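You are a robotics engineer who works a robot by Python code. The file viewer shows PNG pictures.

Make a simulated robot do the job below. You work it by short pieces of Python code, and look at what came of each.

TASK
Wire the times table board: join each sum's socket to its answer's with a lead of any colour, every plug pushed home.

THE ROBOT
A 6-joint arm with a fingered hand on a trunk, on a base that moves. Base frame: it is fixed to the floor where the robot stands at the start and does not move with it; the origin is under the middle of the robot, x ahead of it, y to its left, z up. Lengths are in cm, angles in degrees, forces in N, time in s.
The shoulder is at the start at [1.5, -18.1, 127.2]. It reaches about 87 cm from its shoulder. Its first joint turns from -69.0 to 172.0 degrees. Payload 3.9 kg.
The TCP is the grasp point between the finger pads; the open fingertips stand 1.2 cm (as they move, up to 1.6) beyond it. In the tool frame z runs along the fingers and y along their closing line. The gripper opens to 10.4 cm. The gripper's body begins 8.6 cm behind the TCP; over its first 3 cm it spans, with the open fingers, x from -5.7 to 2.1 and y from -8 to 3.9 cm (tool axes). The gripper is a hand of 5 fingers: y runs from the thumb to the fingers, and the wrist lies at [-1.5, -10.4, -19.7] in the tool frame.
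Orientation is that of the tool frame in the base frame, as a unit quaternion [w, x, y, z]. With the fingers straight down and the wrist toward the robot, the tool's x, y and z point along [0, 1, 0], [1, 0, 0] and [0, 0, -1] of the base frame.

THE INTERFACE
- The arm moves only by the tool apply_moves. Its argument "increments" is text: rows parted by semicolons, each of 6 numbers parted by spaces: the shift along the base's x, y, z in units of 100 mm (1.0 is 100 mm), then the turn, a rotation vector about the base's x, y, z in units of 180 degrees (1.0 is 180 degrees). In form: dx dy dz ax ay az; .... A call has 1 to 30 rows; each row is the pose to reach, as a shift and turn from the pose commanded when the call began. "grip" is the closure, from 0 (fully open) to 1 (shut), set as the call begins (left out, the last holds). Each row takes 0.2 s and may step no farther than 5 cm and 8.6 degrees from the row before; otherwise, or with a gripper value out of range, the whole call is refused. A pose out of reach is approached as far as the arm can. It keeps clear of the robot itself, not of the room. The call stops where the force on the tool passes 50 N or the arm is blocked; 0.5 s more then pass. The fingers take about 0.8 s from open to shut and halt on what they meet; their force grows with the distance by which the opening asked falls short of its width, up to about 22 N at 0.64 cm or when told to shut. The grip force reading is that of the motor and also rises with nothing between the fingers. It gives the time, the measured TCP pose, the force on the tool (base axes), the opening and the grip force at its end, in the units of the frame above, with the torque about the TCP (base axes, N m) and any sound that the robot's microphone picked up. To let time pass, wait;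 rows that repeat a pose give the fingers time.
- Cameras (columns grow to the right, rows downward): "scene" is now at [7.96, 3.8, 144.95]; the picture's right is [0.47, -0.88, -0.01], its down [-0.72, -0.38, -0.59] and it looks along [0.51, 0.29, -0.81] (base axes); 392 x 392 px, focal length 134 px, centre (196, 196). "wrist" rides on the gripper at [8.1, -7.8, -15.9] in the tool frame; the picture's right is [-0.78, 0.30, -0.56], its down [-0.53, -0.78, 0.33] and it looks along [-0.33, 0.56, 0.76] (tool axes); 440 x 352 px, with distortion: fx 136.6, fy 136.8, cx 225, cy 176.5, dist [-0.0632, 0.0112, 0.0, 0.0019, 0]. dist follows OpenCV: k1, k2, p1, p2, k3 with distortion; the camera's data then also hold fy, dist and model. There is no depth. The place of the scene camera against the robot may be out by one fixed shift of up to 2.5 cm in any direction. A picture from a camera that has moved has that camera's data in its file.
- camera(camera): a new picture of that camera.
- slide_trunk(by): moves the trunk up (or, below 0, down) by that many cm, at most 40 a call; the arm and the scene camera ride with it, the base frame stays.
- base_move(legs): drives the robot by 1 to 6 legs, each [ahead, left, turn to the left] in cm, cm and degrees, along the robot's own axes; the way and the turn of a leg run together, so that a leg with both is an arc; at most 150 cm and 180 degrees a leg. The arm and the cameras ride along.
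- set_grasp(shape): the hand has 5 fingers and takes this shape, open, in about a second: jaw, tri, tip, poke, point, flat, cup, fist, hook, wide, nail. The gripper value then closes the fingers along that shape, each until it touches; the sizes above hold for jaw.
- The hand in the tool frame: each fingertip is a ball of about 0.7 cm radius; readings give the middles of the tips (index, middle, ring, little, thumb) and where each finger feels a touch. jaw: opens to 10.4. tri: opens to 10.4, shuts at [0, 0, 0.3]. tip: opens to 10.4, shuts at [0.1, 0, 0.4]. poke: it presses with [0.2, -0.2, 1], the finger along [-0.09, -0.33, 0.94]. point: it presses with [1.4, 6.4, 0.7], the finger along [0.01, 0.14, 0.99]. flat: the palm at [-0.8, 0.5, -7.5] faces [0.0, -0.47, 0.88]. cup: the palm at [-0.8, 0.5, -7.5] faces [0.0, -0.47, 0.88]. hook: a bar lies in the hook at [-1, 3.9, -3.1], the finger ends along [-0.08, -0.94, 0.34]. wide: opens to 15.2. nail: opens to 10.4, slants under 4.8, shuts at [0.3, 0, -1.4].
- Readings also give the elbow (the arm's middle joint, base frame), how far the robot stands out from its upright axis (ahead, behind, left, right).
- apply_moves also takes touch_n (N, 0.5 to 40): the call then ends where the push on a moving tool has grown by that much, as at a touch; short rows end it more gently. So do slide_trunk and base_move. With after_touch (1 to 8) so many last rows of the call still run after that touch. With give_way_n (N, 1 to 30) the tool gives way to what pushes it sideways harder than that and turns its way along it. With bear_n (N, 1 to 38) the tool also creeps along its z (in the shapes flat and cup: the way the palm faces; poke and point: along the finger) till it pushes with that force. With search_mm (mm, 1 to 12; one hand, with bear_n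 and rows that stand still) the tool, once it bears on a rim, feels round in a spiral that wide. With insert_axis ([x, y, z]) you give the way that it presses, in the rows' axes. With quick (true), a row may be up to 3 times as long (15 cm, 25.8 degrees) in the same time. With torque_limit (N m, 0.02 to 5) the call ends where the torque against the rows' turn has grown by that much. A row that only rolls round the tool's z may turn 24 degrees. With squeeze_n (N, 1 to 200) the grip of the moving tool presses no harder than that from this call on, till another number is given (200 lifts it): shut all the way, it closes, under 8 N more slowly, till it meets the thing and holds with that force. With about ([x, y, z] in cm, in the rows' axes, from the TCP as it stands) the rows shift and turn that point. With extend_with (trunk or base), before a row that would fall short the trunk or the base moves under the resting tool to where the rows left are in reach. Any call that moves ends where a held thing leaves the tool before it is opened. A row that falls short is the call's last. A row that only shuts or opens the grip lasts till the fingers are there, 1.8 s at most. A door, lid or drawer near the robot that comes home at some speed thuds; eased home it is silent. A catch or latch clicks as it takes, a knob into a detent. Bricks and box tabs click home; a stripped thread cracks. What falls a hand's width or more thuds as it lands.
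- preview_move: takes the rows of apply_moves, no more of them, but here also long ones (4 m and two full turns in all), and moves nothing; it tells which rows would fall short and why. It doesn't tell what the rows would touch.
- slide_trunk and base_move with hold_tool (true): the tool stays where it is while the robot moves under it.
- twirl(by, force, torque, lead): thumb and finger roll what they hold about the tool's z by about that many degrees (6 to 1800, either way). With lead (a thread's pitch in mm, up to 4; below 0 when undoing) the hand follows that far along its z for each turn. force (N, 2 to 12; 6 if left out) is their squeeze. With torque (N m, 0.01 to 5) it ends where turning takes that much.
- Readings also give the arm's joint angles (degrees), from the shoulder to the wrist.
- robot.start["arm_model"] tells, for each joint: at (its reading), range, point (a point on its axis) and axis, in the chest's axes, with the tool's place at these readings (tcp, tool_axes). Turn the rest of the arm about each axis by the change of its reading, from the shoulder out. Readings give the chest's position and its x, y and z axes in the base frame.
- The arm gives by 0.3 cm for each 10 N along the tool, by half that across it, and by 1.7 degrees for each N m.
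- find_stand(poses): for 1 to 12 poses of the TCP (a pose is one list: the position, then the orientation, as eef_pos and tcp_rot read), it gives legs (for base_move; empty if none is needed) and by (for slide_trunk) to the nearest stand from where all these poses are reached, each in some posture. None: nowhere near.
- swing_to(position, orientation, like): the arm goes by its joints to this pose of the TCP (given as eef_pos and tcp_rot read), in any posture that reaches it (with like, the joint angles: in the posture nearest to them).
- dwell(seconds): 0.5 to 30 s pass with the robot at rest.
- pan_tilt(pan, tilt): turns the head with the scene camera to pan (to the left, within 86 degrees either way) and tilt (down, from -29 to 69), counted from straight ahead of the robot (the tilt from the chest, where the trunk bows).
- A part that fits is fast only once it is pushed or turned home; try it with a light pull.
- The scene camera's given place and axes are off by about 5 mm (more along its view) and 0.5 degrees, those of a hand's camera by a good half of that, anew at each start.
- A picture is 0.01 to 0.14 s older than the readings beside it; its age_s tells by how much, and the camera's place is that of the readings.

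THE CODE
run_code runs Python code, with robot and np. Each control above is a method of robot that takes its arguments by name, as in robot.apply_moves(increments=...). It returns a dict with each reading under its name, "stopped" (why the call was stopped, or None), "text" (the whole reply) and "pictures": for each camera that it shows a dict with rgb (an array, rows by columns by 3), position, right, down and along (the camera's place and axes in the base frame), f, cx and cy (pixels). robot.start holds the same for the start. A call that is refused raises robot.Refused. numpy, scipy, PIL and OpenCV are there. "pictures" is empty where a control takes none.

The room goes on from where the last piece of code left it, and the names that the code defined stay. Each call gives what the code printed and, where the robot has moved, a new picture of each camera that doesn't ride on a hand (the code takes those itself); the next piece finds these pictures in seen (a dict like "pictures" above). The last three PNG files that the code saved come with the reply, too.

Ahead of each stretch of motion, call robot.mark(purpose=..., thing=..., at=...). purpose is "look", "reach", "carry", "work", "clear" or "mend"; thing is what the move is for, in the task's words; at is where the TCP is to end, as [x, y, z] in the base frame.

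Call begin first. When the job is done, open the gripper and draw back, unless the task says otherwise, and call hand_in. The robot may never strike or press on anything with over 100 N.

Request:
begin()

```text
The code runs in /workdir/runs/start0.
clock: 0.0
eef_pos: [46.59, -35.37, 106.53]
tcp_rot: [0.0, 0.707, 0.707, 0.001]
contact_force: [0.0, -0.3, 0.0]
torque: [0.01, 0.01, 0.01]
grip_width: 10.39
gripper_force: 0.0
shape: jaw
fingertips: [[0.58, 5.85, 0.26], [-1.13, 5.89, 0.42], [-2.85, 5.91, 0.03], [-4.28, 5.7, -1.97], [0.0, -5.85, 0.15]]
joint angles: [-21.0, 114.9, 0.0, 125.9, 54.7, -34.8, 69.0]
elbow: [9.46, -48.37, 138.92]
trunk travel left (down, up): [-37.5, 8.2]
robot x, y, heading: [-0.11, 0.11, -0.1]
stands out: [54.2, 28.4, 28.4, 56.6]
chest position: [-2.46, -0.61, 127.2]
chest axes: [[0.9998, 0.0001, -0.0197], [0.0, 1.0, 0.0036], [0.0197, -0.0036, 0.9998]]
head pan, tilt: [28.4, 53.1]
at 0 s; pictures: scene
```

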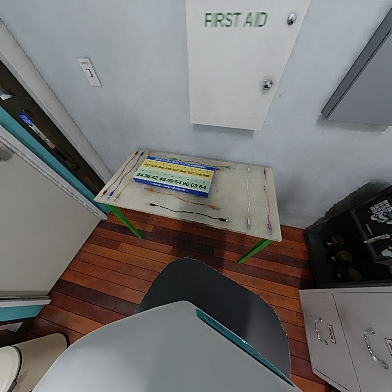

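```python
from PIL import Image
import cv2, json
print(robot.start.keys())
for k,v in robot.start.items():
    if k!='pictures': print(k, v)
p=robot.start['pictures']['scene']
print({k:v for k,v in p.items() if k!='rgb'})
im=Image.fromarray(p['rgb']).crop((85,130,295,270)).resize((1260,840),Image.LANCZOS); im.save('a.png')
w=robot.camera(camera='wrist')
print(w['text'])
pw=w['pictures']['wrist']
print({k:v for k,v in pw.items() if k!='rgb'})
Image.fromarray(pw['rgb']).resize((880,704),Image.LANCZOS).save('b.png')
```

```text
dict_keys(['stopped', 'text', 'clock', 'eef_pos', 'tcp_rot', 'contact_force', 'torque', 'grip_width', 'gripper_force', 'shape', 'fingertips', 'joint angles', 'elbow', 'trunk travel left (down, up)', 'robot x, y, heading', 'stands out', 'chest position', 'chest axes', 'head pan, tilt', 'pictures', 'arm_model'])
stopped None
text clock: 0.0
eef_pos: [46.59, -35.37, 106.53]
tcp_rot: [0.0, 0.707, 0.707, 0.001]
contact_force: [0.0, -0.3, 0.0]
torque: [0.01, 0.01, 0.01]
grip_width: 10.39
gripper_force: 0.0
shape: jaw
fingertips: [[0.58, 5.85, 0.26], [-1.13, 5.89, 0.42], [-2.85, 5.91, 0.03], [-4.28, 5.7, -1.97], [0.0, -5.85, 0.15]]
joint angles: [-21.0, 114.9, 0.0, 125.9, 54.7, -34.8, 69.0]
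elbow: [9.46, -48.37, 138.92]
trunk travel left (down, up): [-37.5, 8.2]
robot x, y, heading: [-0.11, 0.11, -0.1]
stands out: [54.2, 28.4, 28.4, 56.6]
chest position: [-2.46, -0.61, 127.2]
chest axes: [[0.9998, 0.0001, -0.0197], [0.0, 1.0, 0.0036], [0.0197, -0.0036, 0.9998]]
head pan, tilt: [28.4, 53.1]
clock 0.0
eef_pos [46.59, -35.37, 106.53]
tcp_rot [0.0, 0.707, 0.707, 0.001]
contact_force [0.0, -0.3, 0.0]
torque [0.01, 0.01, 0.01]
grip_width 10.39
gripper_force 0.0
shape jaw
fingertips [[0.58, 5.85, 0.26], [-1.13, 5.89, 0.42], [-2.85, 5.91, 0.03], [-4.28, 5.7, -1.97], [0.0, -5.85, 0.15]]
joint angles [-21.0, 114.9, 0.0, 125.9, 54.7, -34.8, 69.0]
elbow [9.46, -48.37, 138.92]
trunk travel left (down, up) [-37.5, 8.2]
robot x, y, heading [-0.11, 0.11, -0.1]
stands out [54.2, 28.4, 28.4, 56.6]
chest position [-2.46, -0.61, 127.2]
chest axes [[0.9998, 0.0001, -0.0197], [0.0, 1.0, 0.0036], [0.0197, -0.0036, 0.9998]]
head pan, tilt [28.4, 53.1]
arm_model {'at': [-21.04, 114.87, 0.0, 125.88, 54.7, -34.82, 69.01], 'range': [[-66.0, 170.0], [-23.0, 147.0], [0.0, 0.0], [2.0, 144.0], [-164.0, 164.0], [-115.0, 115.0], [-172.0, 172.0]], 'point': [[3.93, -10.7, 0.15], [3.93, -17.67, 0.17], [5.43, -26.66, 4.1], [11.71, -47.65, 12.2], [20.19, -44.7, 7.46], [38.48, -35.98, 0.27], [41.88, -36.01, -4.06]], 'axis': [[-0.0001, -1.0, 0.0036], [-0.9335, 0.0014, 0.3586], [0.0, 0.0, 0.0], [0.3253, 0.4236, 0.8454], [0.668, 0.5298, -0.5226], [0.7342, -0.3549, 0.5788], [0.6176, -0.005, -0.7865]], 'slides': [False, False, False, False, False, False, False], 'tcp': [49.32, -34.6, -19.25], 'tool_axes': [[0.0003, 1.0, -0.0061], [0.9998, -0.0001, 0.0199], [0.0199, -0.0061, -0.9998]]}
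{'position': array([  7.96,   3.8 , 144.95]), 'right': array([ 0.4748, -0.88  , -0.0126]), 'down': array([-0.7151, -0.3775, -0.5884]), 'along': array([ 0.5131,  0.2884, -0.8085]), 'f': 133.8, 'cx': 196.0, 'cy': 196.0, 'age_s': 0.047}
taken
{'position': array([ 38.64, -27.3 , 122.44]), 'right': array([ 0.2968, -0.7771,  0.555 ]), 'down': array([-0.7775, -0.5341, -0.332 ]), 'along': array([ 0.5545, -0.333 , -0.7627]), 'f': 136.6, 'cx': 225.0, 'cy': 176.5, 'fy': 136.8, 'dist': array([-0.0632,  0.0112,  0.    ,  0.0019,  0.    ]), 'model': 'radial', 'age_s': 0.046}
at 0 s; pictures: a.png, b.png
```

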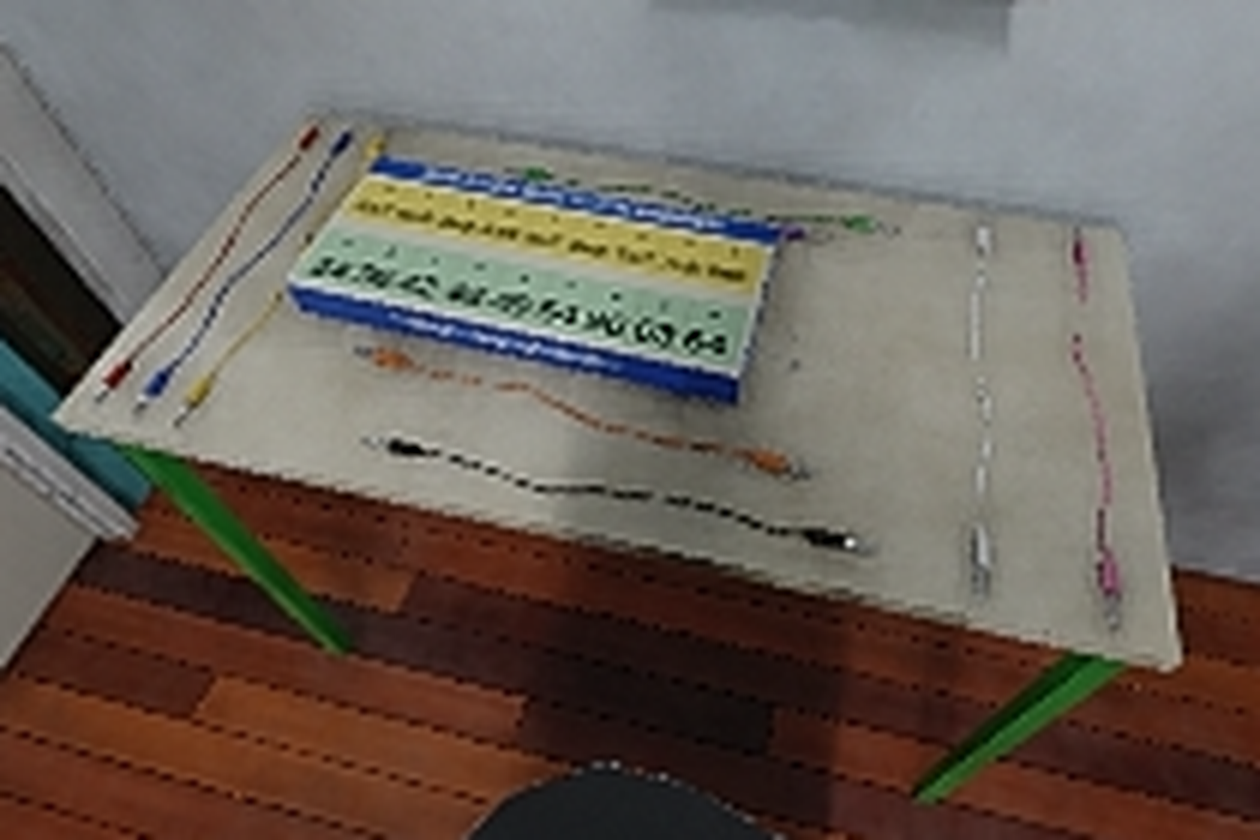

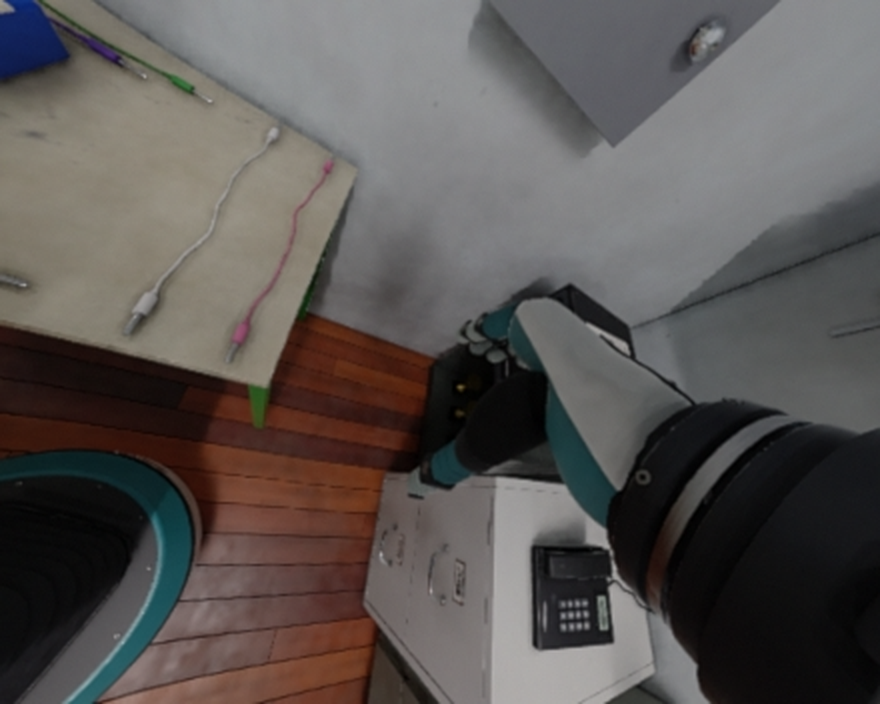

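```python
from scipy.spatial.transform import Rotation as Rot
def ray(p,u,v):
    if 'dist' in p:
        K=np.array([[p['f'],0,p['cx']],[0,p['fy'],p['cy']],[0,0,1.]])
        x,y=cv2.undistortPointsIter(np.array([[[u,v]]],float),K,np.array(p['dist'],float),None,None,(3,100,1e-9))[0,0]
    else:
        x,y=(u-p['cx'])/p['f'],(v-p['cy'])/p['f']
    d=x*np.array(p['right'])+y*np.array(p['down'])+np.array(p['along'])
    return np.array(p['position'],float),d/np.linalg.norm(d)
def onz(p,u,v,z):
    o,d=ray(p,u,v); return o+d*(z-o[2])/d[2]
def proj(p,X):
    X=np.atleast_2d(np.array(X,float))-p['position']
    x=X@p['right']/(X@p['along']); y=X@p['down']/(X@p['along'])
    if 'dist' in p:
        k1,k2,p1,p2,k3=p['dist']; r2=x*x+y*y; s=1+k1*r2+k2*r2*r2+k3*r2**3
        x,y=x*s+2*p1*x*y+p2*(r2+2*x*x), y*s+p1*(r2+2*y*y)+2*p2*x*y
    return np.c_[p['f']*x+p['cx'],p.get('fy',p['f'])*y+p['cy']]
def tri(rs):
    A=np.zeros((3,3));b=np.zeros(3)
    for o,d in rs:
        M=np.eye(3)-np.outer(d,d);A+=M;b+=M@o
    X=np.linalg.solve(A,b)
    return X,[round(float(np.linalg.norm(np.cross(X-o,d))),2) for o,d in rs]
np.set_printoptions(precision=2,suppress=True,linewidth=160)
S=lambda u,v:(85+u/6,130+v/6)
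ps0=p;pw0=pw
for a,b in [((1180,662),(266,384)),((1122,225),(357,168)),((980,548),(146,303)),((1106,572),(241,333)),((982,238),(274,133)),((1078,250),(329,167)),((858,222),(182,85))]:
    print(tri([ray(p,*S(*a)),ray(pw,b[0]/2,b[1]/2)]))
Image.fromarray(p['rgb']).resize((1176,1176),Image.LANCZOS).save('a.png')
```

```text
(array([ 47.49, -22.38,  77.63]), [0.98, 0.98])
(array([96.98, -8.66, 79.54]), [0.24, 0.24])
(array([49.2 , -5.05, 78.59]), [0.77, 0.77])
(array([ 52.1 , -15.46,  78.39]), [0.66, 0.66])
(array([88.38,  5.37, 79.28]), [0.81, 0.81])
(array([91.4 , -5.05, 79.01]), [0.53, 0.53])
(array([84.44, 19.39, 78.69]), [0.5, 0.5])
at 0 s; pictures: a.png
```

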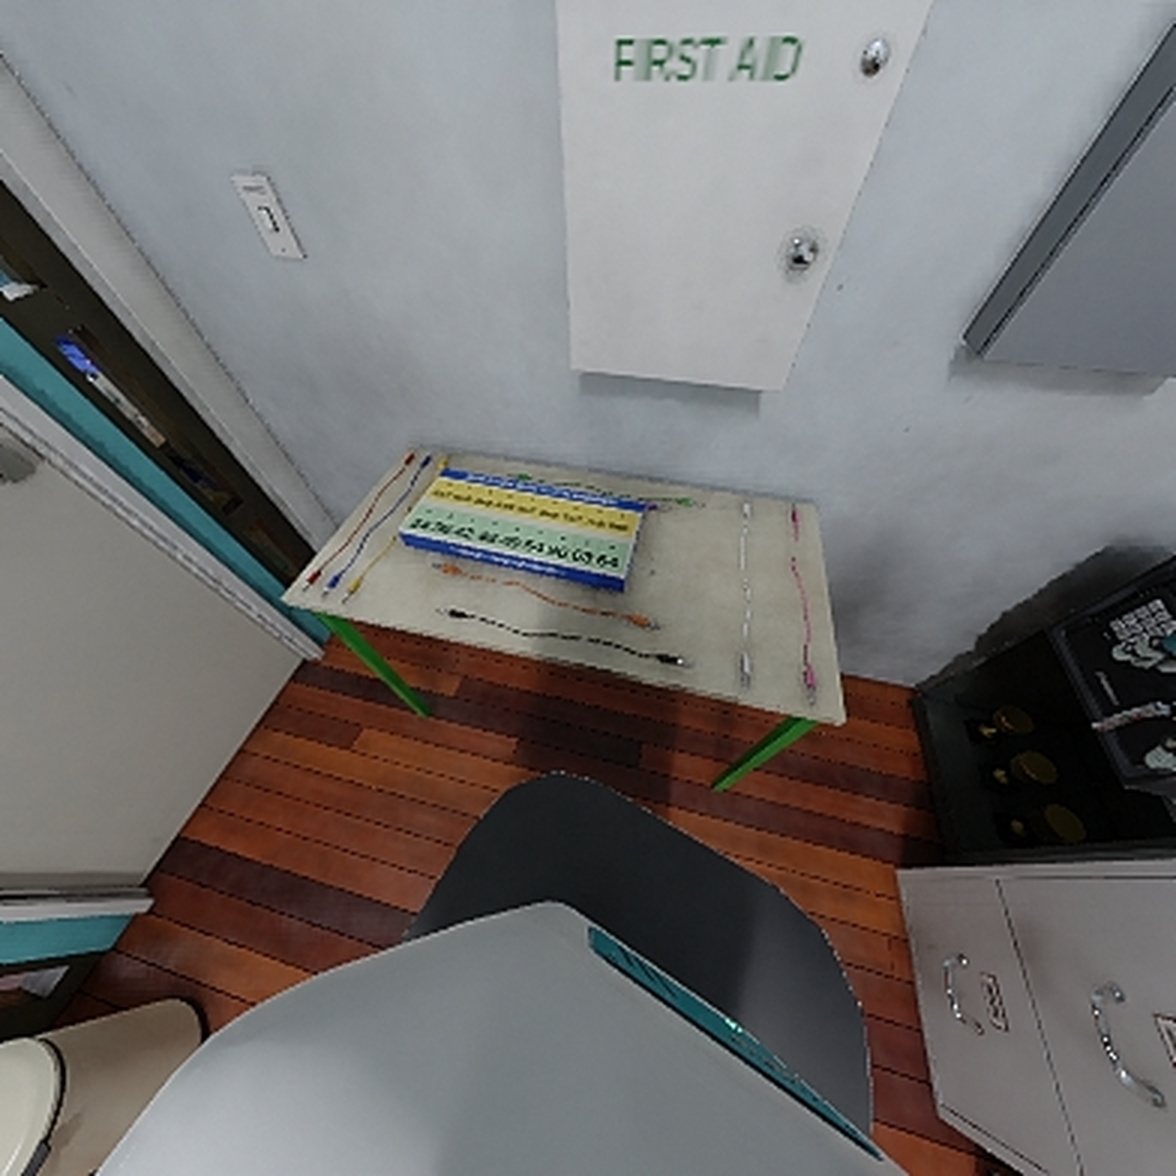

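```python
def ortho(p,z,x0,x1,y0,y1,s=10,grid=10,interp=cv2.INTER_CUBIC):
    # image up = +x, left = +y
    xs=np.arange(x1,x0,-1/s); ys=np.arange(y1,y0,-1/s)
    X,Y=np.meshgrid(xs,ys,indexing='ij')
    P=np.c_[X.ravel(),Y.ravel(),np.full(X.size,z)]
    uv=proj(p,P)
    bad=((P-p['position'])@p['along'])<1
    uv[bad]=-10
    uv=uv.astype(np.float32).reshape(X.shape+(2,))
    im=cv2.remap(p['rgb'],uv[...,0],uv[...,1],interp).copy()
    if grid:
        for x in np.arange(np.ceil(x0/grid)*grid,x1,grid):
            r=int(round((x1-x)*s))
            cv2.putText(im,'%g'%x,(2,r),0,0.45,(255,255,0),1)
            for y in np.arange(np.ceil(y0/grid)*grid,y1,grid):
                c=int(round((y1-y)*s)); cv2.drawMarker(im,(c,r),(255,0,0),cv2.MARKER_CROSS,7,1)
        for y in np.arange(np.ceil(y0/grid)*grid,y1,grid):
            c=int(round((y1-y)*s)); cv2.putText(im,'%g'%y,(c,12),0,0.45,(255,255,0),1)
    return im
Image.fromarray(ortho(ps0,78,10,110,-35,105,s=9)).save('a.png')
for n,a in dict(fr=(1180,662),br=(1122,225),fl=(52,420),bl=(315,115)).items(): print(n,onz(p,*S(*a),78))
for n,a in dict(door1=(325,660),door2=(150,890),wall_r=(920,685),cab=(897,870),leg=(425,717),leg2=(717,790),bin=(200,1010)).items(): print(n,onz(p,a[0]/3,a[1]/3,0))
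```

```text
fr [ 46.36 -22.68  78.  ]
br [98.65 -8.91 78.  ]
fl [18.5  81.71 78.  ]
bl [70.29 94.1  78.  ]
door1 [ 19.76 131.38   0.  ]
door2 [-55.65 116.79   0.  ]
wall_r [118.51 -76.23   0.  ]
cab [ 52.24 -73.2    0.  ]
leg [21.17 80.39  0.  ]
leg2 [ 47.94 -20.31   0.  ]
bin [-63.51  79.83   0.  ]
at 0 s; pictures: a.png
```

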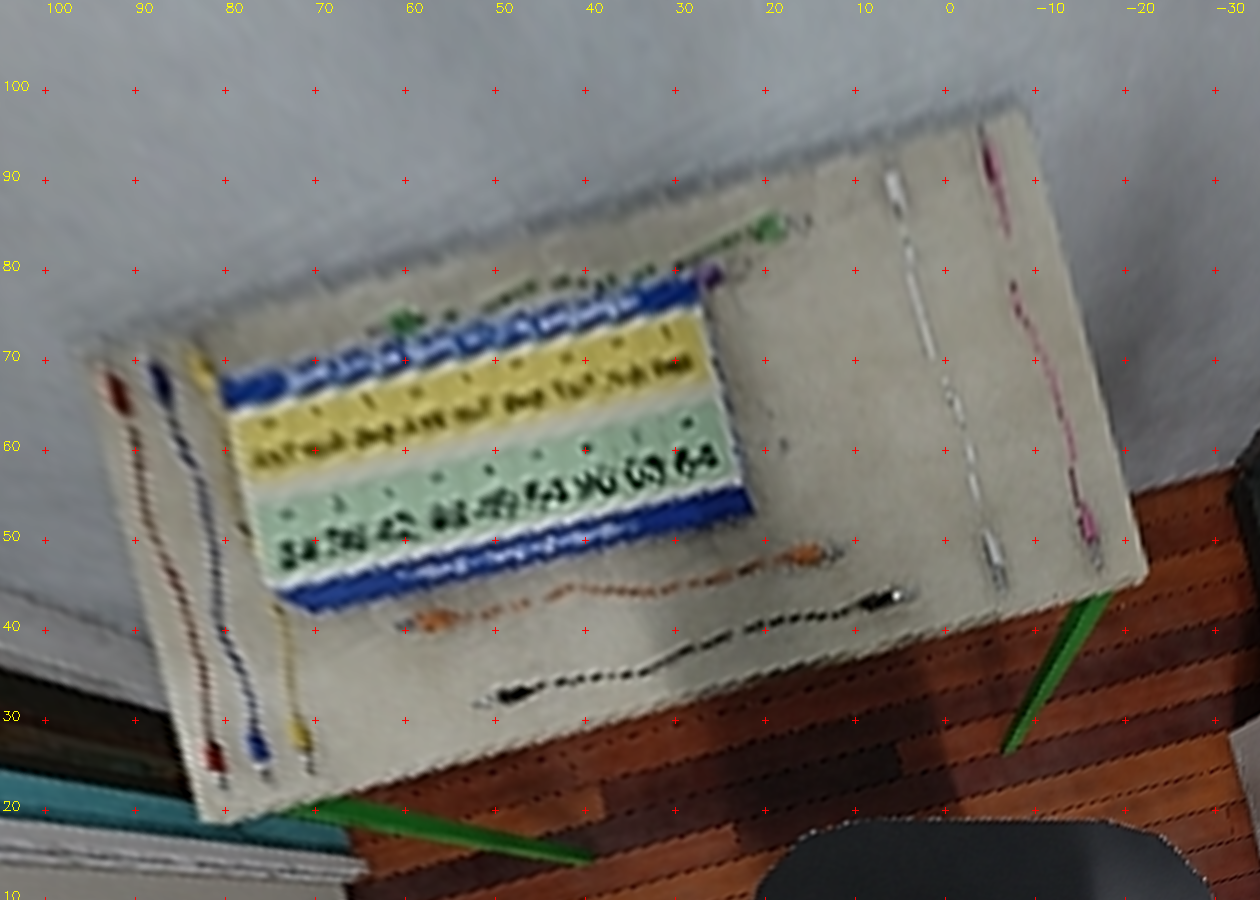

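```python
import time
AM=robot.start['arm_model']
AT=np.array(AM['at']);PT=np.array(AM['point']);AX=np.array(AM['axis']);RG=np.array(AM['range'])
T0p=np.array(AM['tcp']);T0R=np.array(AM['tool_axes']).T
JI=[0,1,3,4,5,6]
def rv(v):
    return cv2.Rodrigues(np.array(v,float))[0]
def fk(q,full=False):
    R=np.eye(3);t=np.zeros(3);pts=[];axs=[]
    for i in range(7):
        pts.append(R@PT[i]+t);axs.append(R@AX[i])
        if i==2: continue
        Ri=rv(AX[i]/np.linalg.norm(AX[i])*np.radians(q[i]-AT[i]))
        t=R@(PT[i]-Ri@PT[i])+t;R=R@Ri
    if full: return R@T0p+t,R@T0R,np.array(pts),np.array(axs)
    return R@T0p+t,R@T0R
def ik(P,R,q0,it=60):
    q=np.array(q0,float)
    for k in range(it):
        p,Rr,pts,axs=fk(q,True)
        e=np.r_[P-p,20*cv2.Rodrigues(R@Rr.T)[0].ravel()]
        if np.linalg.norm(e)<0.02: break
        J=np.array([np.r_[np.cross(axs[i],p-pts[i]),20*axs[i]] for i in JI]).T
        dq=np.degrees(J.T@np.linalg.solve(J@J.T+1.0*np.eye(6),e))
        m=np.abs(dq).max()
        if m>20:dq*=20/m
        q[JI]+=dq;q=np.clip(q,RG[:,0],RG[:,1])
    return q,np.linalg.norm(e)
print(fk(AT))
print('in tool frame pts',(PT-T0p)@T0R,'axes',AX@T0R)
print(np.linalg.norm(PT[1]-PT[3]),np.linalg.norm(PT[3]-PT[5]))
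a=np.radians(15);U=np.array([np.cos(a),np.sin(a),0]);V=np.array([-np.sin(a),np.cos(a),0]);Z=np.array([0,0,1.])
# cabinet: triangulate is impossible with one view; show rays
for n,a_ in dict(cl=(573,368),cr=(779,390),sl=(582,388),sr=(757,412)).items():
    o,d=ray(ps0,a_[0]/3,a_[1]/3)
    print(n,[ (uu,np.round([(o+d*(uu-o@U)/(d@U))@V,(o+d*(uu-o@U)/(d@U))[2]],1)) for uu in (80,85,90,95)])
print(onz(ps0,920/3,685/3,0)@U, onz(ps0,850/3,675/3,0)@U)
```

```text
(array([ 49.32, -34.6 , -19.25]), array([[ 0.  ,  1.  ,  0.02],
       [ 1.  , -0.  , -0.01],
       [-0.01,  0.02, -1.  ]]))
in tool frame pts [[ 23.77 -45.   -20.45]
 [ 16.8  -45.   -20.42]
 [  7.78 -43.42 -24.27]
 [-13.25 -36.98 -32.11]
 [-10.27 -28.59 -27.22]
 [ -1.5  -10.45 -19.72]
 [ -1.5   -7.14 -15.33]] axes [[-1.    0.    0.  ]
 [-0.   -0.93 -0.38]
 [ 0.    0.    0.  ]
 [ 0.42  0.34 -0.84]
 [ 0.53  0.66  0.53]
 [-0.36  0.75 -0.56]
 [-0.    0.6   0.8 ]]
33.22724334036755 31.545945856797506
cl [(80, array([ 21.7, 110.1])), (85, array([ 23.2, 107.7])), (90, array([ 24.6, 105.2])), (95, array([ 26. , 102.8]))]
cr [(80, array([-13.6, 110. ])), (85, array([-14.7, 107.5])), (90, array([-15.8, 105.1])), (95, array([-16.8, 102.6]))]
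sl [(80, array([ 20.2, 106.7])), (85, array([ 21.5, 104. ])), (90, array([ 22.8, 101.3])), (95, array([24.1, 98.6]))]
sr [(80, array([-11.4, 105.8])), (85, array([-12.3, 103.1])), (90, array([-13.2, 100.3])), (95, array([-14.2,  97.6]))]
94.73894595530928 93.11038962264585
at 0 s; pictures: none, as the robot has not moved
```

```python
def W(u,v,z): return U*u+V*v+Z*z
def UV(P): P=np.array(P,float); return np.array([P@U,P@V,P[2]])
def orthoUV(p,z,u0,u1,v0,v1,s=10,grid=10,interp=cv2.INTER_CUBIC):
    q=dict(p)
    for k in ('position','right','down','along'): q[k]=UV(p[k])
    return ortho(q,z,u0,u1,v0,v1,s,grid,interp)
Image.fromarray(np.vstack([orthoUV(ps0,78,35,97,-38,78,s=10),orthoUV(ps0,83,50,85,-38,78,s=10)])).save('a.png')
def Rpick(a,case,phi):
    a=np.array(a,float);a/=np.linalg.norm(a);d=-Z;s,c=np.sin(np.radians(phi)),np.cos(np.radians(phi))
    z=c*a+s*d;x=(-s*a+c*d) if case=='B' else (s*a-c*d)
    return np.c_[x,np.cross(z,x),z]
def hd(deg): return np.cos(np.radians(deg))*U+np.sin(np.radians(deg))*V
def Rins(yawy,case,phi):
    y=hd(yawy);s,c=np.sin(np.radians(phi)),np.cos(np.radians(phi))
    at=np.array([-s,0,c]) if case=='B' else np.array([s,0,c])
    yt=np.array([0,1.,0])
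    A=np.c_[at,yt,np.cross(at,yt)];B=np.c_[-Z,y,np.cross(-Z,y)]
    return B@A.T
rng=np.random.default_rng(0)
SEEDS=[AT]+[np.array([a,b,0,90,c,d,e],float) for a,b in ((0,30),(40,80),(60,20)) for c,d,e in ((0,0,0),(90,-60,0),(-90,60,0),(90,60,-90),(-90,-60,90))]
def chest_of(u,v,h,z):
    Rz=rv([0,0,np.radians(15+h)]);return W(u,v,0)+Rz@np.array([-2.35,-0.7,0])+Z*z,Rz
def allik(P,R,ch):
    cp,cR=ch;out=[]
    for s in SEEDS:
        q,e=ik(cR.T@(P-cp),cR.T@R,s,40)
        if e<0.05 and not any(np.abs(q-o).max()<3 for o in out): out.append(q)
    return out
def marg(q): return np.min(np.minimum(q-RG[:,0],RG[:,1]-q)[JI])
t=time.time()
for st in [(8,35,0,120),(8,45,0,110),(8,35,20,110)]:
    ch=chest_of(*st);print('stand',st)
    for nm,P,R in [('orangeR B',W(51,2,78),Rpick(hd(-90),'B',45)),('orangeL A',W(54,45,78),Rpick(hd(90),'A',55)),('orangeL B',W(54,45,78),Rpick(hd(90),'B',45)),
        ('yelNear A',W(46,62,78),Rpick(hd(180),'A',55)),('yelNear B',W(46,62,78),Rpick(hd(180),'B',45)),('yelFar B',W(88,62,78),Rpick(hd(0),'B',45))]+[('ins %s %d'%(c,y),W(68,30,86),Rins(y,c,45 if c=='B' else 55)) for c in 'BA' for y in (-45,0,45,90,135)]:
        s=allik(P,R,ch);print(' ',nm,[(np.round(q[JI]).astype(int).tolist(),int(marg(q))) for q in s])
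print(time.time()-t)
```

```text
stand (8, 35, 0, 120)
  orangeR B [([-3, -6, 102, -46, -59, -9], 17)]
  orangeL A []
  orangeL B [([51, -10, 20, -143, 106, -7], 8)]
  yelNear A []
  yelNear B []
  yelFar B []
  ins B -45 []
  ins B 0 [([27, -5, 88, 31, -72, 18], 17)]
  ins B 45 []
  ins B 90 []
  ins B 135 []
  ins A -45 []
  ins A 0 []
  ins A 45 []
  ins A 90 [([19, -14, 99, 27, -70, -109], 8), ([20, 2, 84, -133, 58, 62], 24)]
  ins A 135 [([40, 2, 69, 66, -97, -140], 17), ([43, 8, 43, -112, 91, 18], 24)]
stand (8, 45, 0, 110)
  orangeR B [([-59, 130, 123, 12, -69, 96], 7), ([1, 18, 116, -22, -77, -13], 28)]
  orangeL A [([8, -1, 112, -153, 80, -163], 9)]
  orangeL B []
  yelNear A []
  yelNear B []
  yelFar B []
  ins B -45 [([24, -13, 107, -13, -74, 57], 9)]
  ins B 0 [([33, 11, 96, 46, -83, 28], 32), ([35, 22, 76, -120, 73, -168], 3)]
  ins B 45 [([68, 11, 33, 61, -102, -25], 12)]
  ins B 90 []
  ins B 135 []
  ins A -45 []
  ins A 0 []
  ins A 45 []
  ins A 90 [([25, 5, 110, 42, -81, -95], 27), ([27, 19, 91, -120, 68, 73], 42)]
  ins A 135 [([46, 16, 75, 80, -106, -130], 9), ([49, 18, 48, -104, 102, 25], 12)]
stand (8, 35, 20, 110)
  orangeR B [([-57, 104, 137, 10, -94, 90], 6), ([-18, 29, 130, -26, -93, 13], 14)]
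  orangeL A [([4, 6, 121, -162, 77, -142], 1)]
  orangeL B []
  yelNear A [([39, -14, 58, -141, 102, 139], 8)]
  yelNear B []
  yelFar B []
  ins B -45 [([16, -6, 116, -23, -79, 73], 17)]
  ins B 0 [([16, 30, 114, 44, -71, 52], 29), ([17, 43, 95, -116, 58, -143], 29)]
  ins B 45 [([40, 30, 79, 80, -95, 2], 19), ([43, 32, 53, -101, 93, 158], 13)]
  ins B 90 []
  ins B 135 []
  ins A -45 []
  ins A 0 [([35, -19, 73, -75, -85, -2], 4)]
  ins A 45 [([19, -19, 109, -37, -65, -54], 4)]
  ins A 90 [([-50, 142, 106, -58, -34, 114], 5), ([13, 17, 124, 33, -72, -74], 20), ([14, 39, 107, -125, 54, 101], 37)]
  ins A 135 [([-56, 137, 97, 53, 51, -35], 9), ([25, 38, 100, 93, -83, -115], 31), ([28, 36, 74, -87, 86, 42], 29)]
36.022047996520996
at 0 s; pictures: a.png
```

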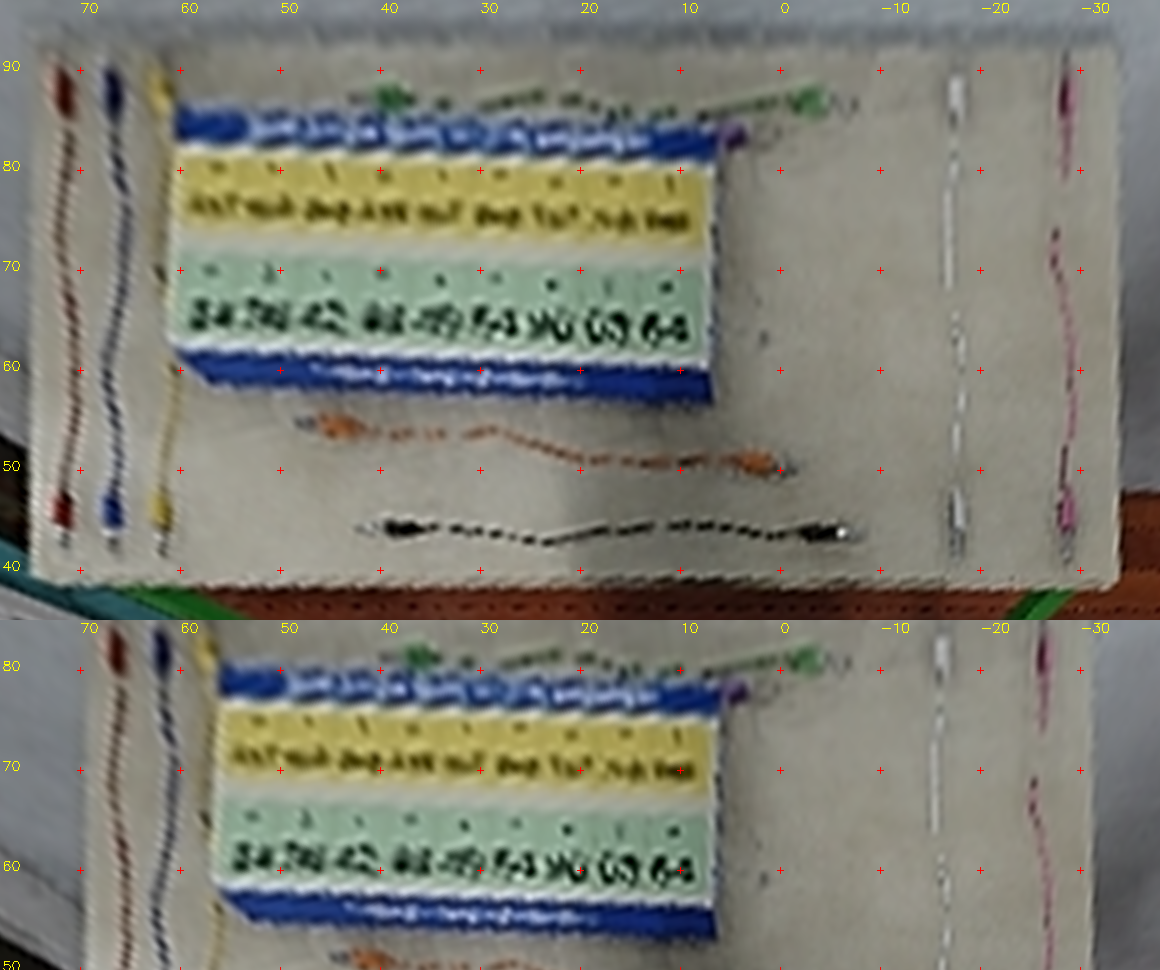

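```python
def legs_to(cur,u,v,h):
    x,y,th=cur;tg=W(u,v,0);dth=np.radians(15+h-th)
    d=rv([0,0,-np.radians(th)])@(tg-np.array([x,y,0]))
    if abs(dth)>1e-4:
        Vm=np.array([[np.sin(dth),-(1-np.cos(dth))],[1-np.cos(dth),np.sin(dth)]])/dth
        d=np.linalg.solve(Vm,d[:2])
    return [[round(float(d[0]),1),round(float(d[1]),1),round(float(np.degrees(dth)),1)]]
L=legs_to(robot.start['robot x, y, heading'],7,42,20);print(L)
robot.mark(purpose='reach',thing='times table board and leads',at=W(63,25,106.5).tolist())
r=robot.set_grasp(shape='tip');print(r['text'])
r=robot.base_move(legs=L);print(r['text'])
print(UV(r['robot x, y, heading'][:2]+[0]) if isinstance(r['robot x, y, heading'],list) else UV(list(r['robot x, y, heading'][:2])+[0]))
pw=robot.camera(camera='wrist')['pictures']['wrist']
Image.fromarray(pw['rgb']).resize((1320,1056),Image.LANCZOS).save('b.png')
```

```text
[[9.0, 42.2, 35.1]]
clock: 0.9
eef_pos: [46.58, -35.32, 106.54]
tcp_rot: [0.0, 0.707, 0.707, 0.001]
contact_force: [-0.5, 0.3, -0.3]
torque: [-0.02, 0.0, 0.0]
grip_width: 10.33
gripper_force: 0.1
shape: tip
fingertips: [[0.11, 5.8, 0.27], [-0.9, -0.38, -4.36], [-2.5, -0.85, -4.95], [-3.58, -0.97, -5.47], [0.0, -5.85, 0.15]]
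joint angles: [-21.1, 115.0, 0.0, 125.9, 54.7, -34.8, 69.1]
elbow: [9.43, -48.19, 139.12]
trunk travel left (down, up): [-37.5, 8.2]
robot x, y, heading: [-0.11, 0.11, -0.1]
stands out: [53.3, 28.4, 28.4, 56.6]
chest position: [-2.47, -0.61, 127.2]
chest axes: [[0.9998, 0.0001, -0.0196], [0.0, 1.0, 0.0036], [0.0196, -0.0036, 0.9998]]
head pan, tilt: [28.4, 53.1]
clock: 4.0
eef_pos: [54.67, 39.83, 106.61]
tcp_rot: [-0.001, 0.464, 0.886, -0.001]
contact_force: [-0.1, 0.2, 0.4]
torque: [0.01, -0.01, 0.05]
grip_width: 10.4
gripper_force: 0.2
shape: tip
fingertips: [[0.03, 5.75, 0.19], [-0.92, -0.42, -4.73], [-2.5, -0.69, -5.5], [-3.66, -0.78, -6.13], [0.0, -6.07, 0.04]]
joint angles: [-21.0, 114.9, 0.0, 125.9, 54.8, -34.8, 69.0]
elbow: [31.37, 7.93, 139.23]
trunk travel left (down, up): [-37.5, 8.2]
robot x, y, heading: [-4.02, 42.25, 34.9]
stands out: [53.3, 30.9, 28.4, 56.5]
chest position: [-5.59, 40.52, 127.06]
chest axes: [[0.8212, 0.5703, -0.0199], [-0.5704, 0.8214, 0.0029], [0.018, 0.0089, 0.9998]]
head pan, tilt: [28.4, 53.1]
[ 7.05 41.85  0.  ]
at 4 s; pictures: scene, b.png
```

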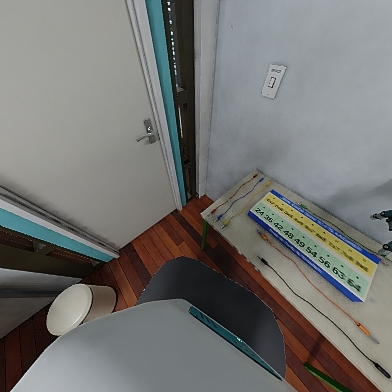

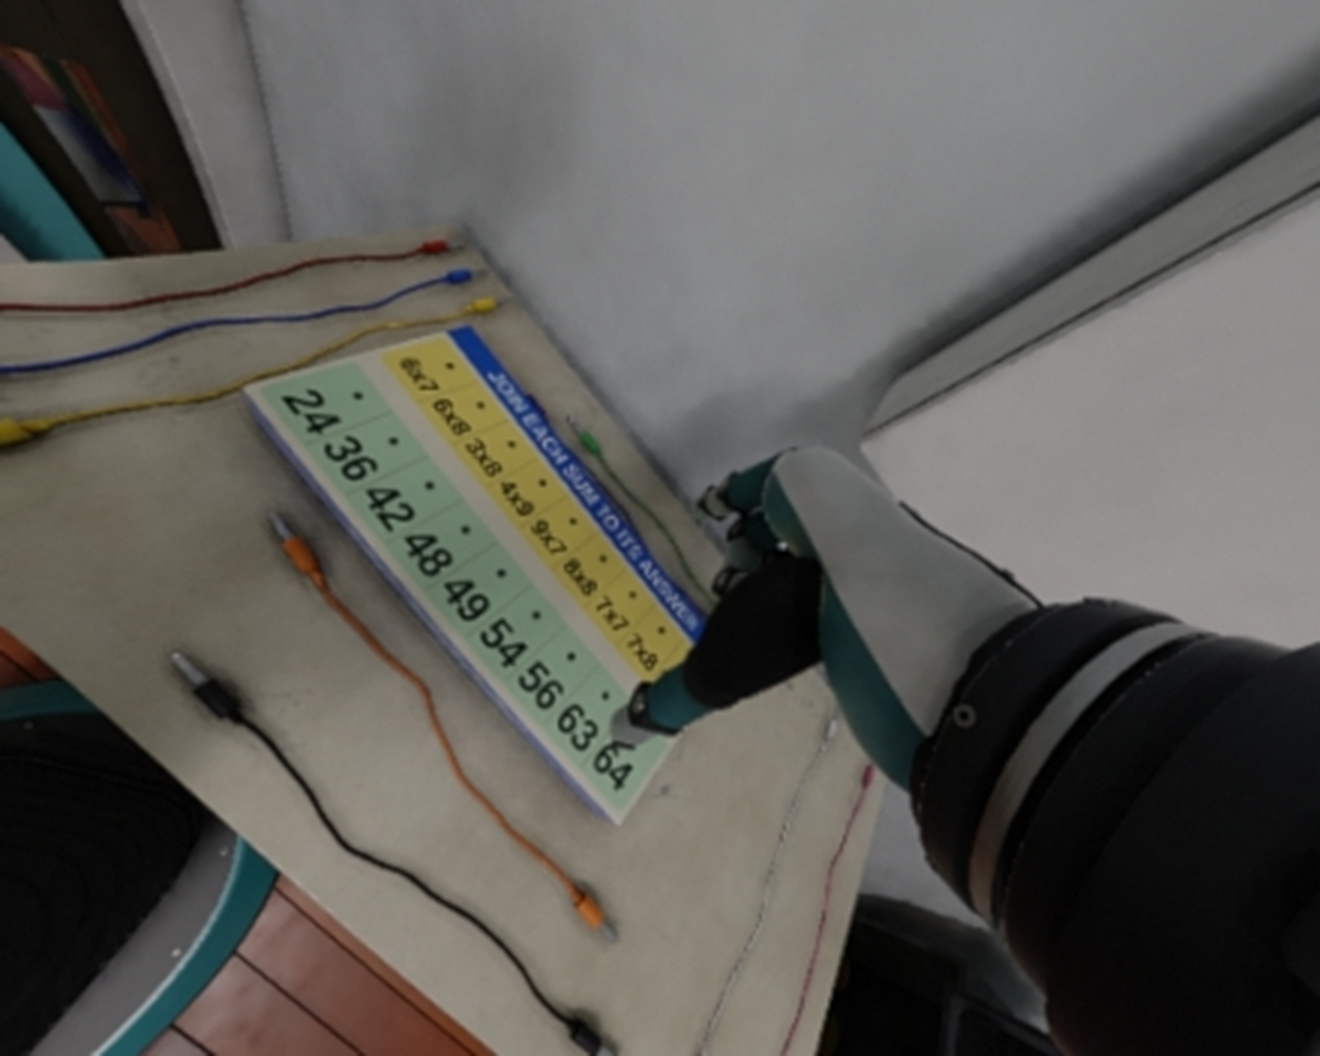

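```python
pw1=pw; ps1=seen['scene']
robot.mark(purpose='look',thing='times table board and leads',at=list(r['eef_pos']))
r=robot.pan_tilt(pan=-30,tilt=53)
ps2=robot.camera(camera='scene')['pictures']['scene']
print({k:v for k,v in ps2.items() if k!='rgb'})
Image.fromarray(ps2['rgb']).resize((1176,1176),Image.LANCZOS).save('a.png')
Image.fromarray(np.vstack([orthoUV(pw1,77,35,97,-38,78,s=10),orthoUV(ps2,77,35,97,-38,78,s=10)])).save('b.png')
```

```text
{'position': array([  5.5 ,  42.51, 144.92]), 'right': array([ 0.08, -1.  ,  0.01]), 'down': array([-0.81, -0.07, -0.59]), 'along': array([ 0.58,  0.04, -0.81]), 'f': 133.8, 'cx': 196.0, 'cy': 196.0, 'age_s': 0.044}
at 6 s; pictures: scene, a.png, b.png
```

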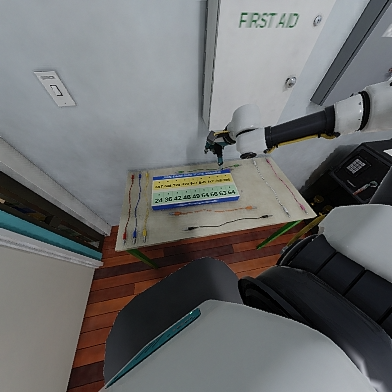

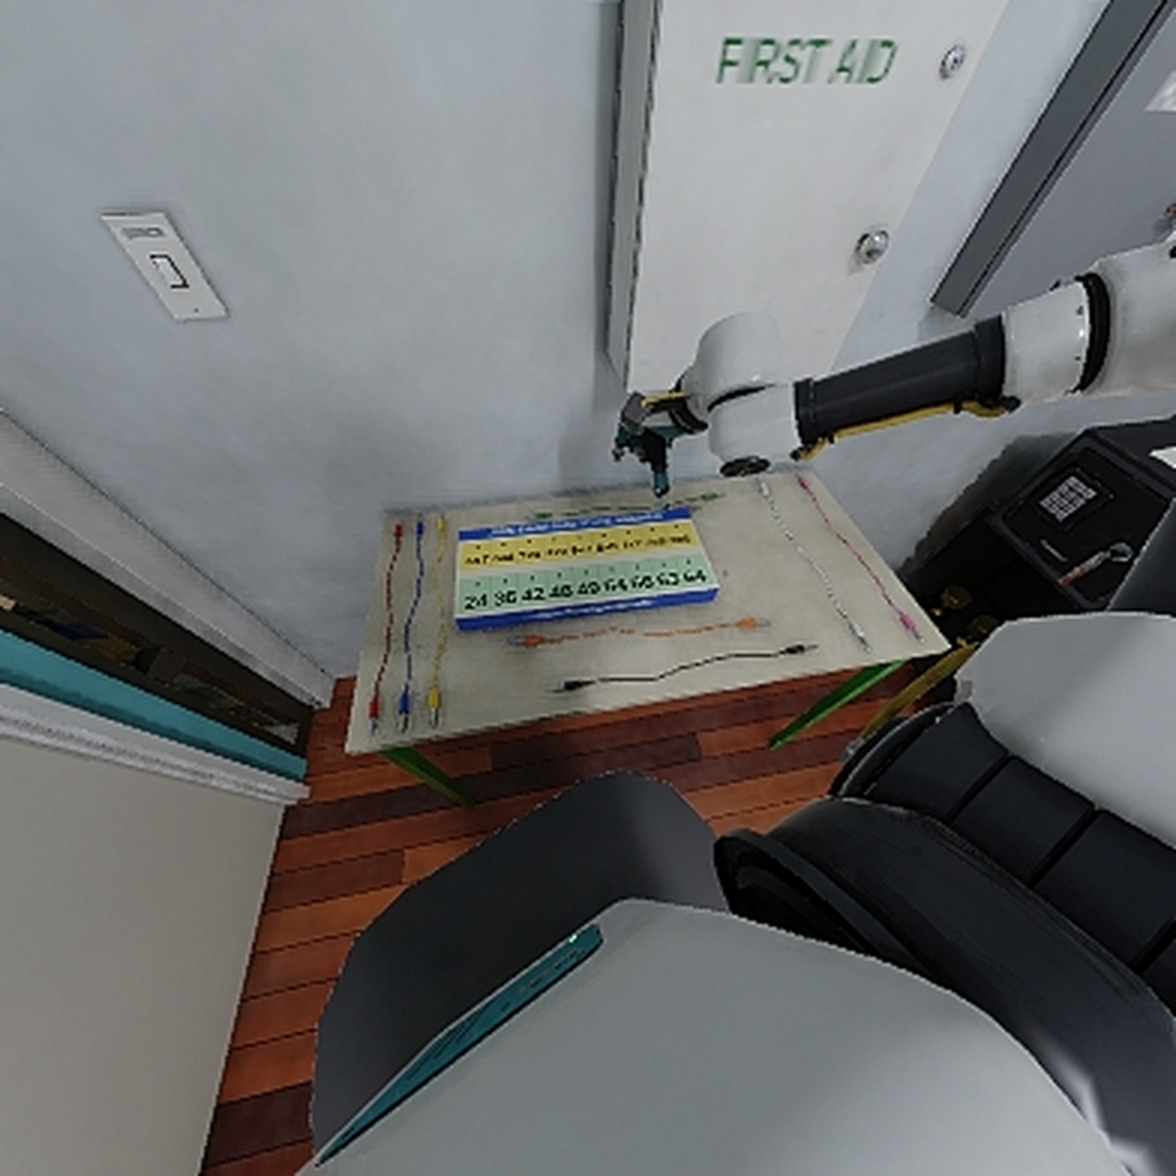

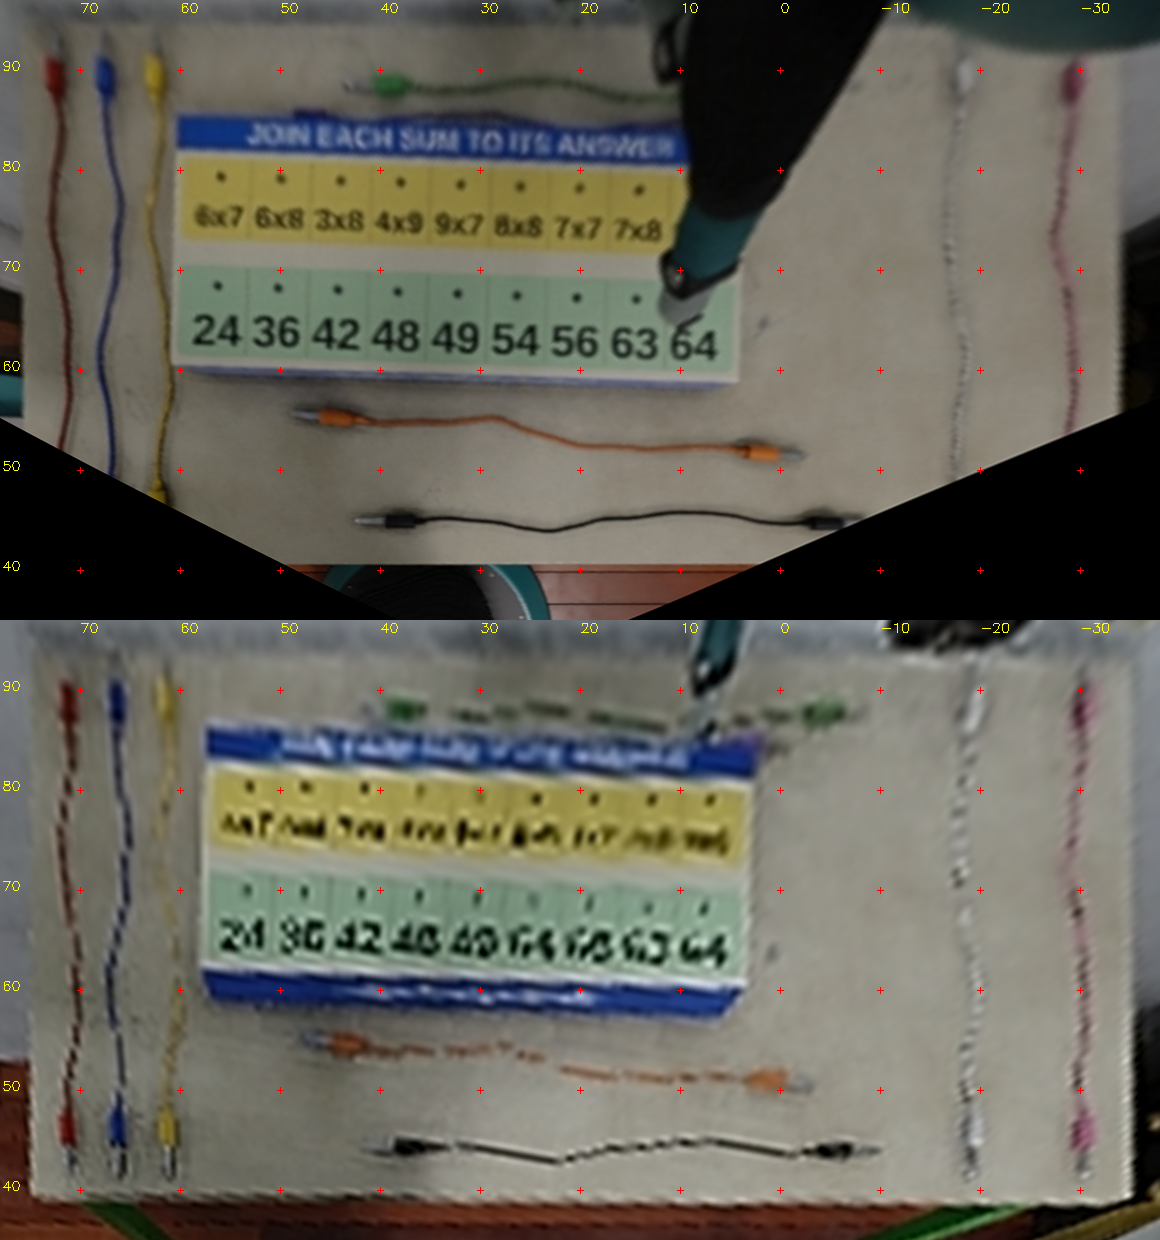

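```python
def wpic(n=1):
    ps=[robot.camera(camera='wrist')['pictures']['wrist'] for _ in range(n)]
    p=dict(ps[-1]);p['rgb']=np.mean([q['rgb'] for q in ps],0).round().astype(np.uint8);return p
def spic(n=1):
    ps=[robot.camera(camera='scene')['pictures']['scene'] for _ in range(n)]
    p=dict(ps[-1]);p['rgb']=np.mean([q['rgb'] for q in ps],0).round().astype(np.uint8);return p
def gam(im,g=0.7): return (255*(im/255.)**g).astype(np.uint8)
def crop(p,u0,v0,u1,v1,s,g=0.75):
    return gam(cv2.resize(p['rgb'][v0:v1,u0:u1],None,fx=s,fy=s,interpolation=cv2.INTER_CUBIC),g)
pw1=wpic(3)
print(repr(pw1['position']),pw1['right'].tolist())
a1=np.hstack([orthoUV(pw1,77.6,41,58,30,52,s=30,grid=2),orthoUV(pw1,77.6,41,58,-10,10,s=30,grid=2)])
Image.fromarray(gam(a1)).save('a.png')
Image.fromarray(crop(pw1,40,90,240,290,6)).save('b.png')
Image.fromarray(crop(ps2,140,155,260,225,10)).save('c.png')
```

```text
array([ 43.43,  41.98, 122.43]) [0.6874, -0.4679, 0.5555]
at 6 s; pictures: a.png, b.png, c.png
```

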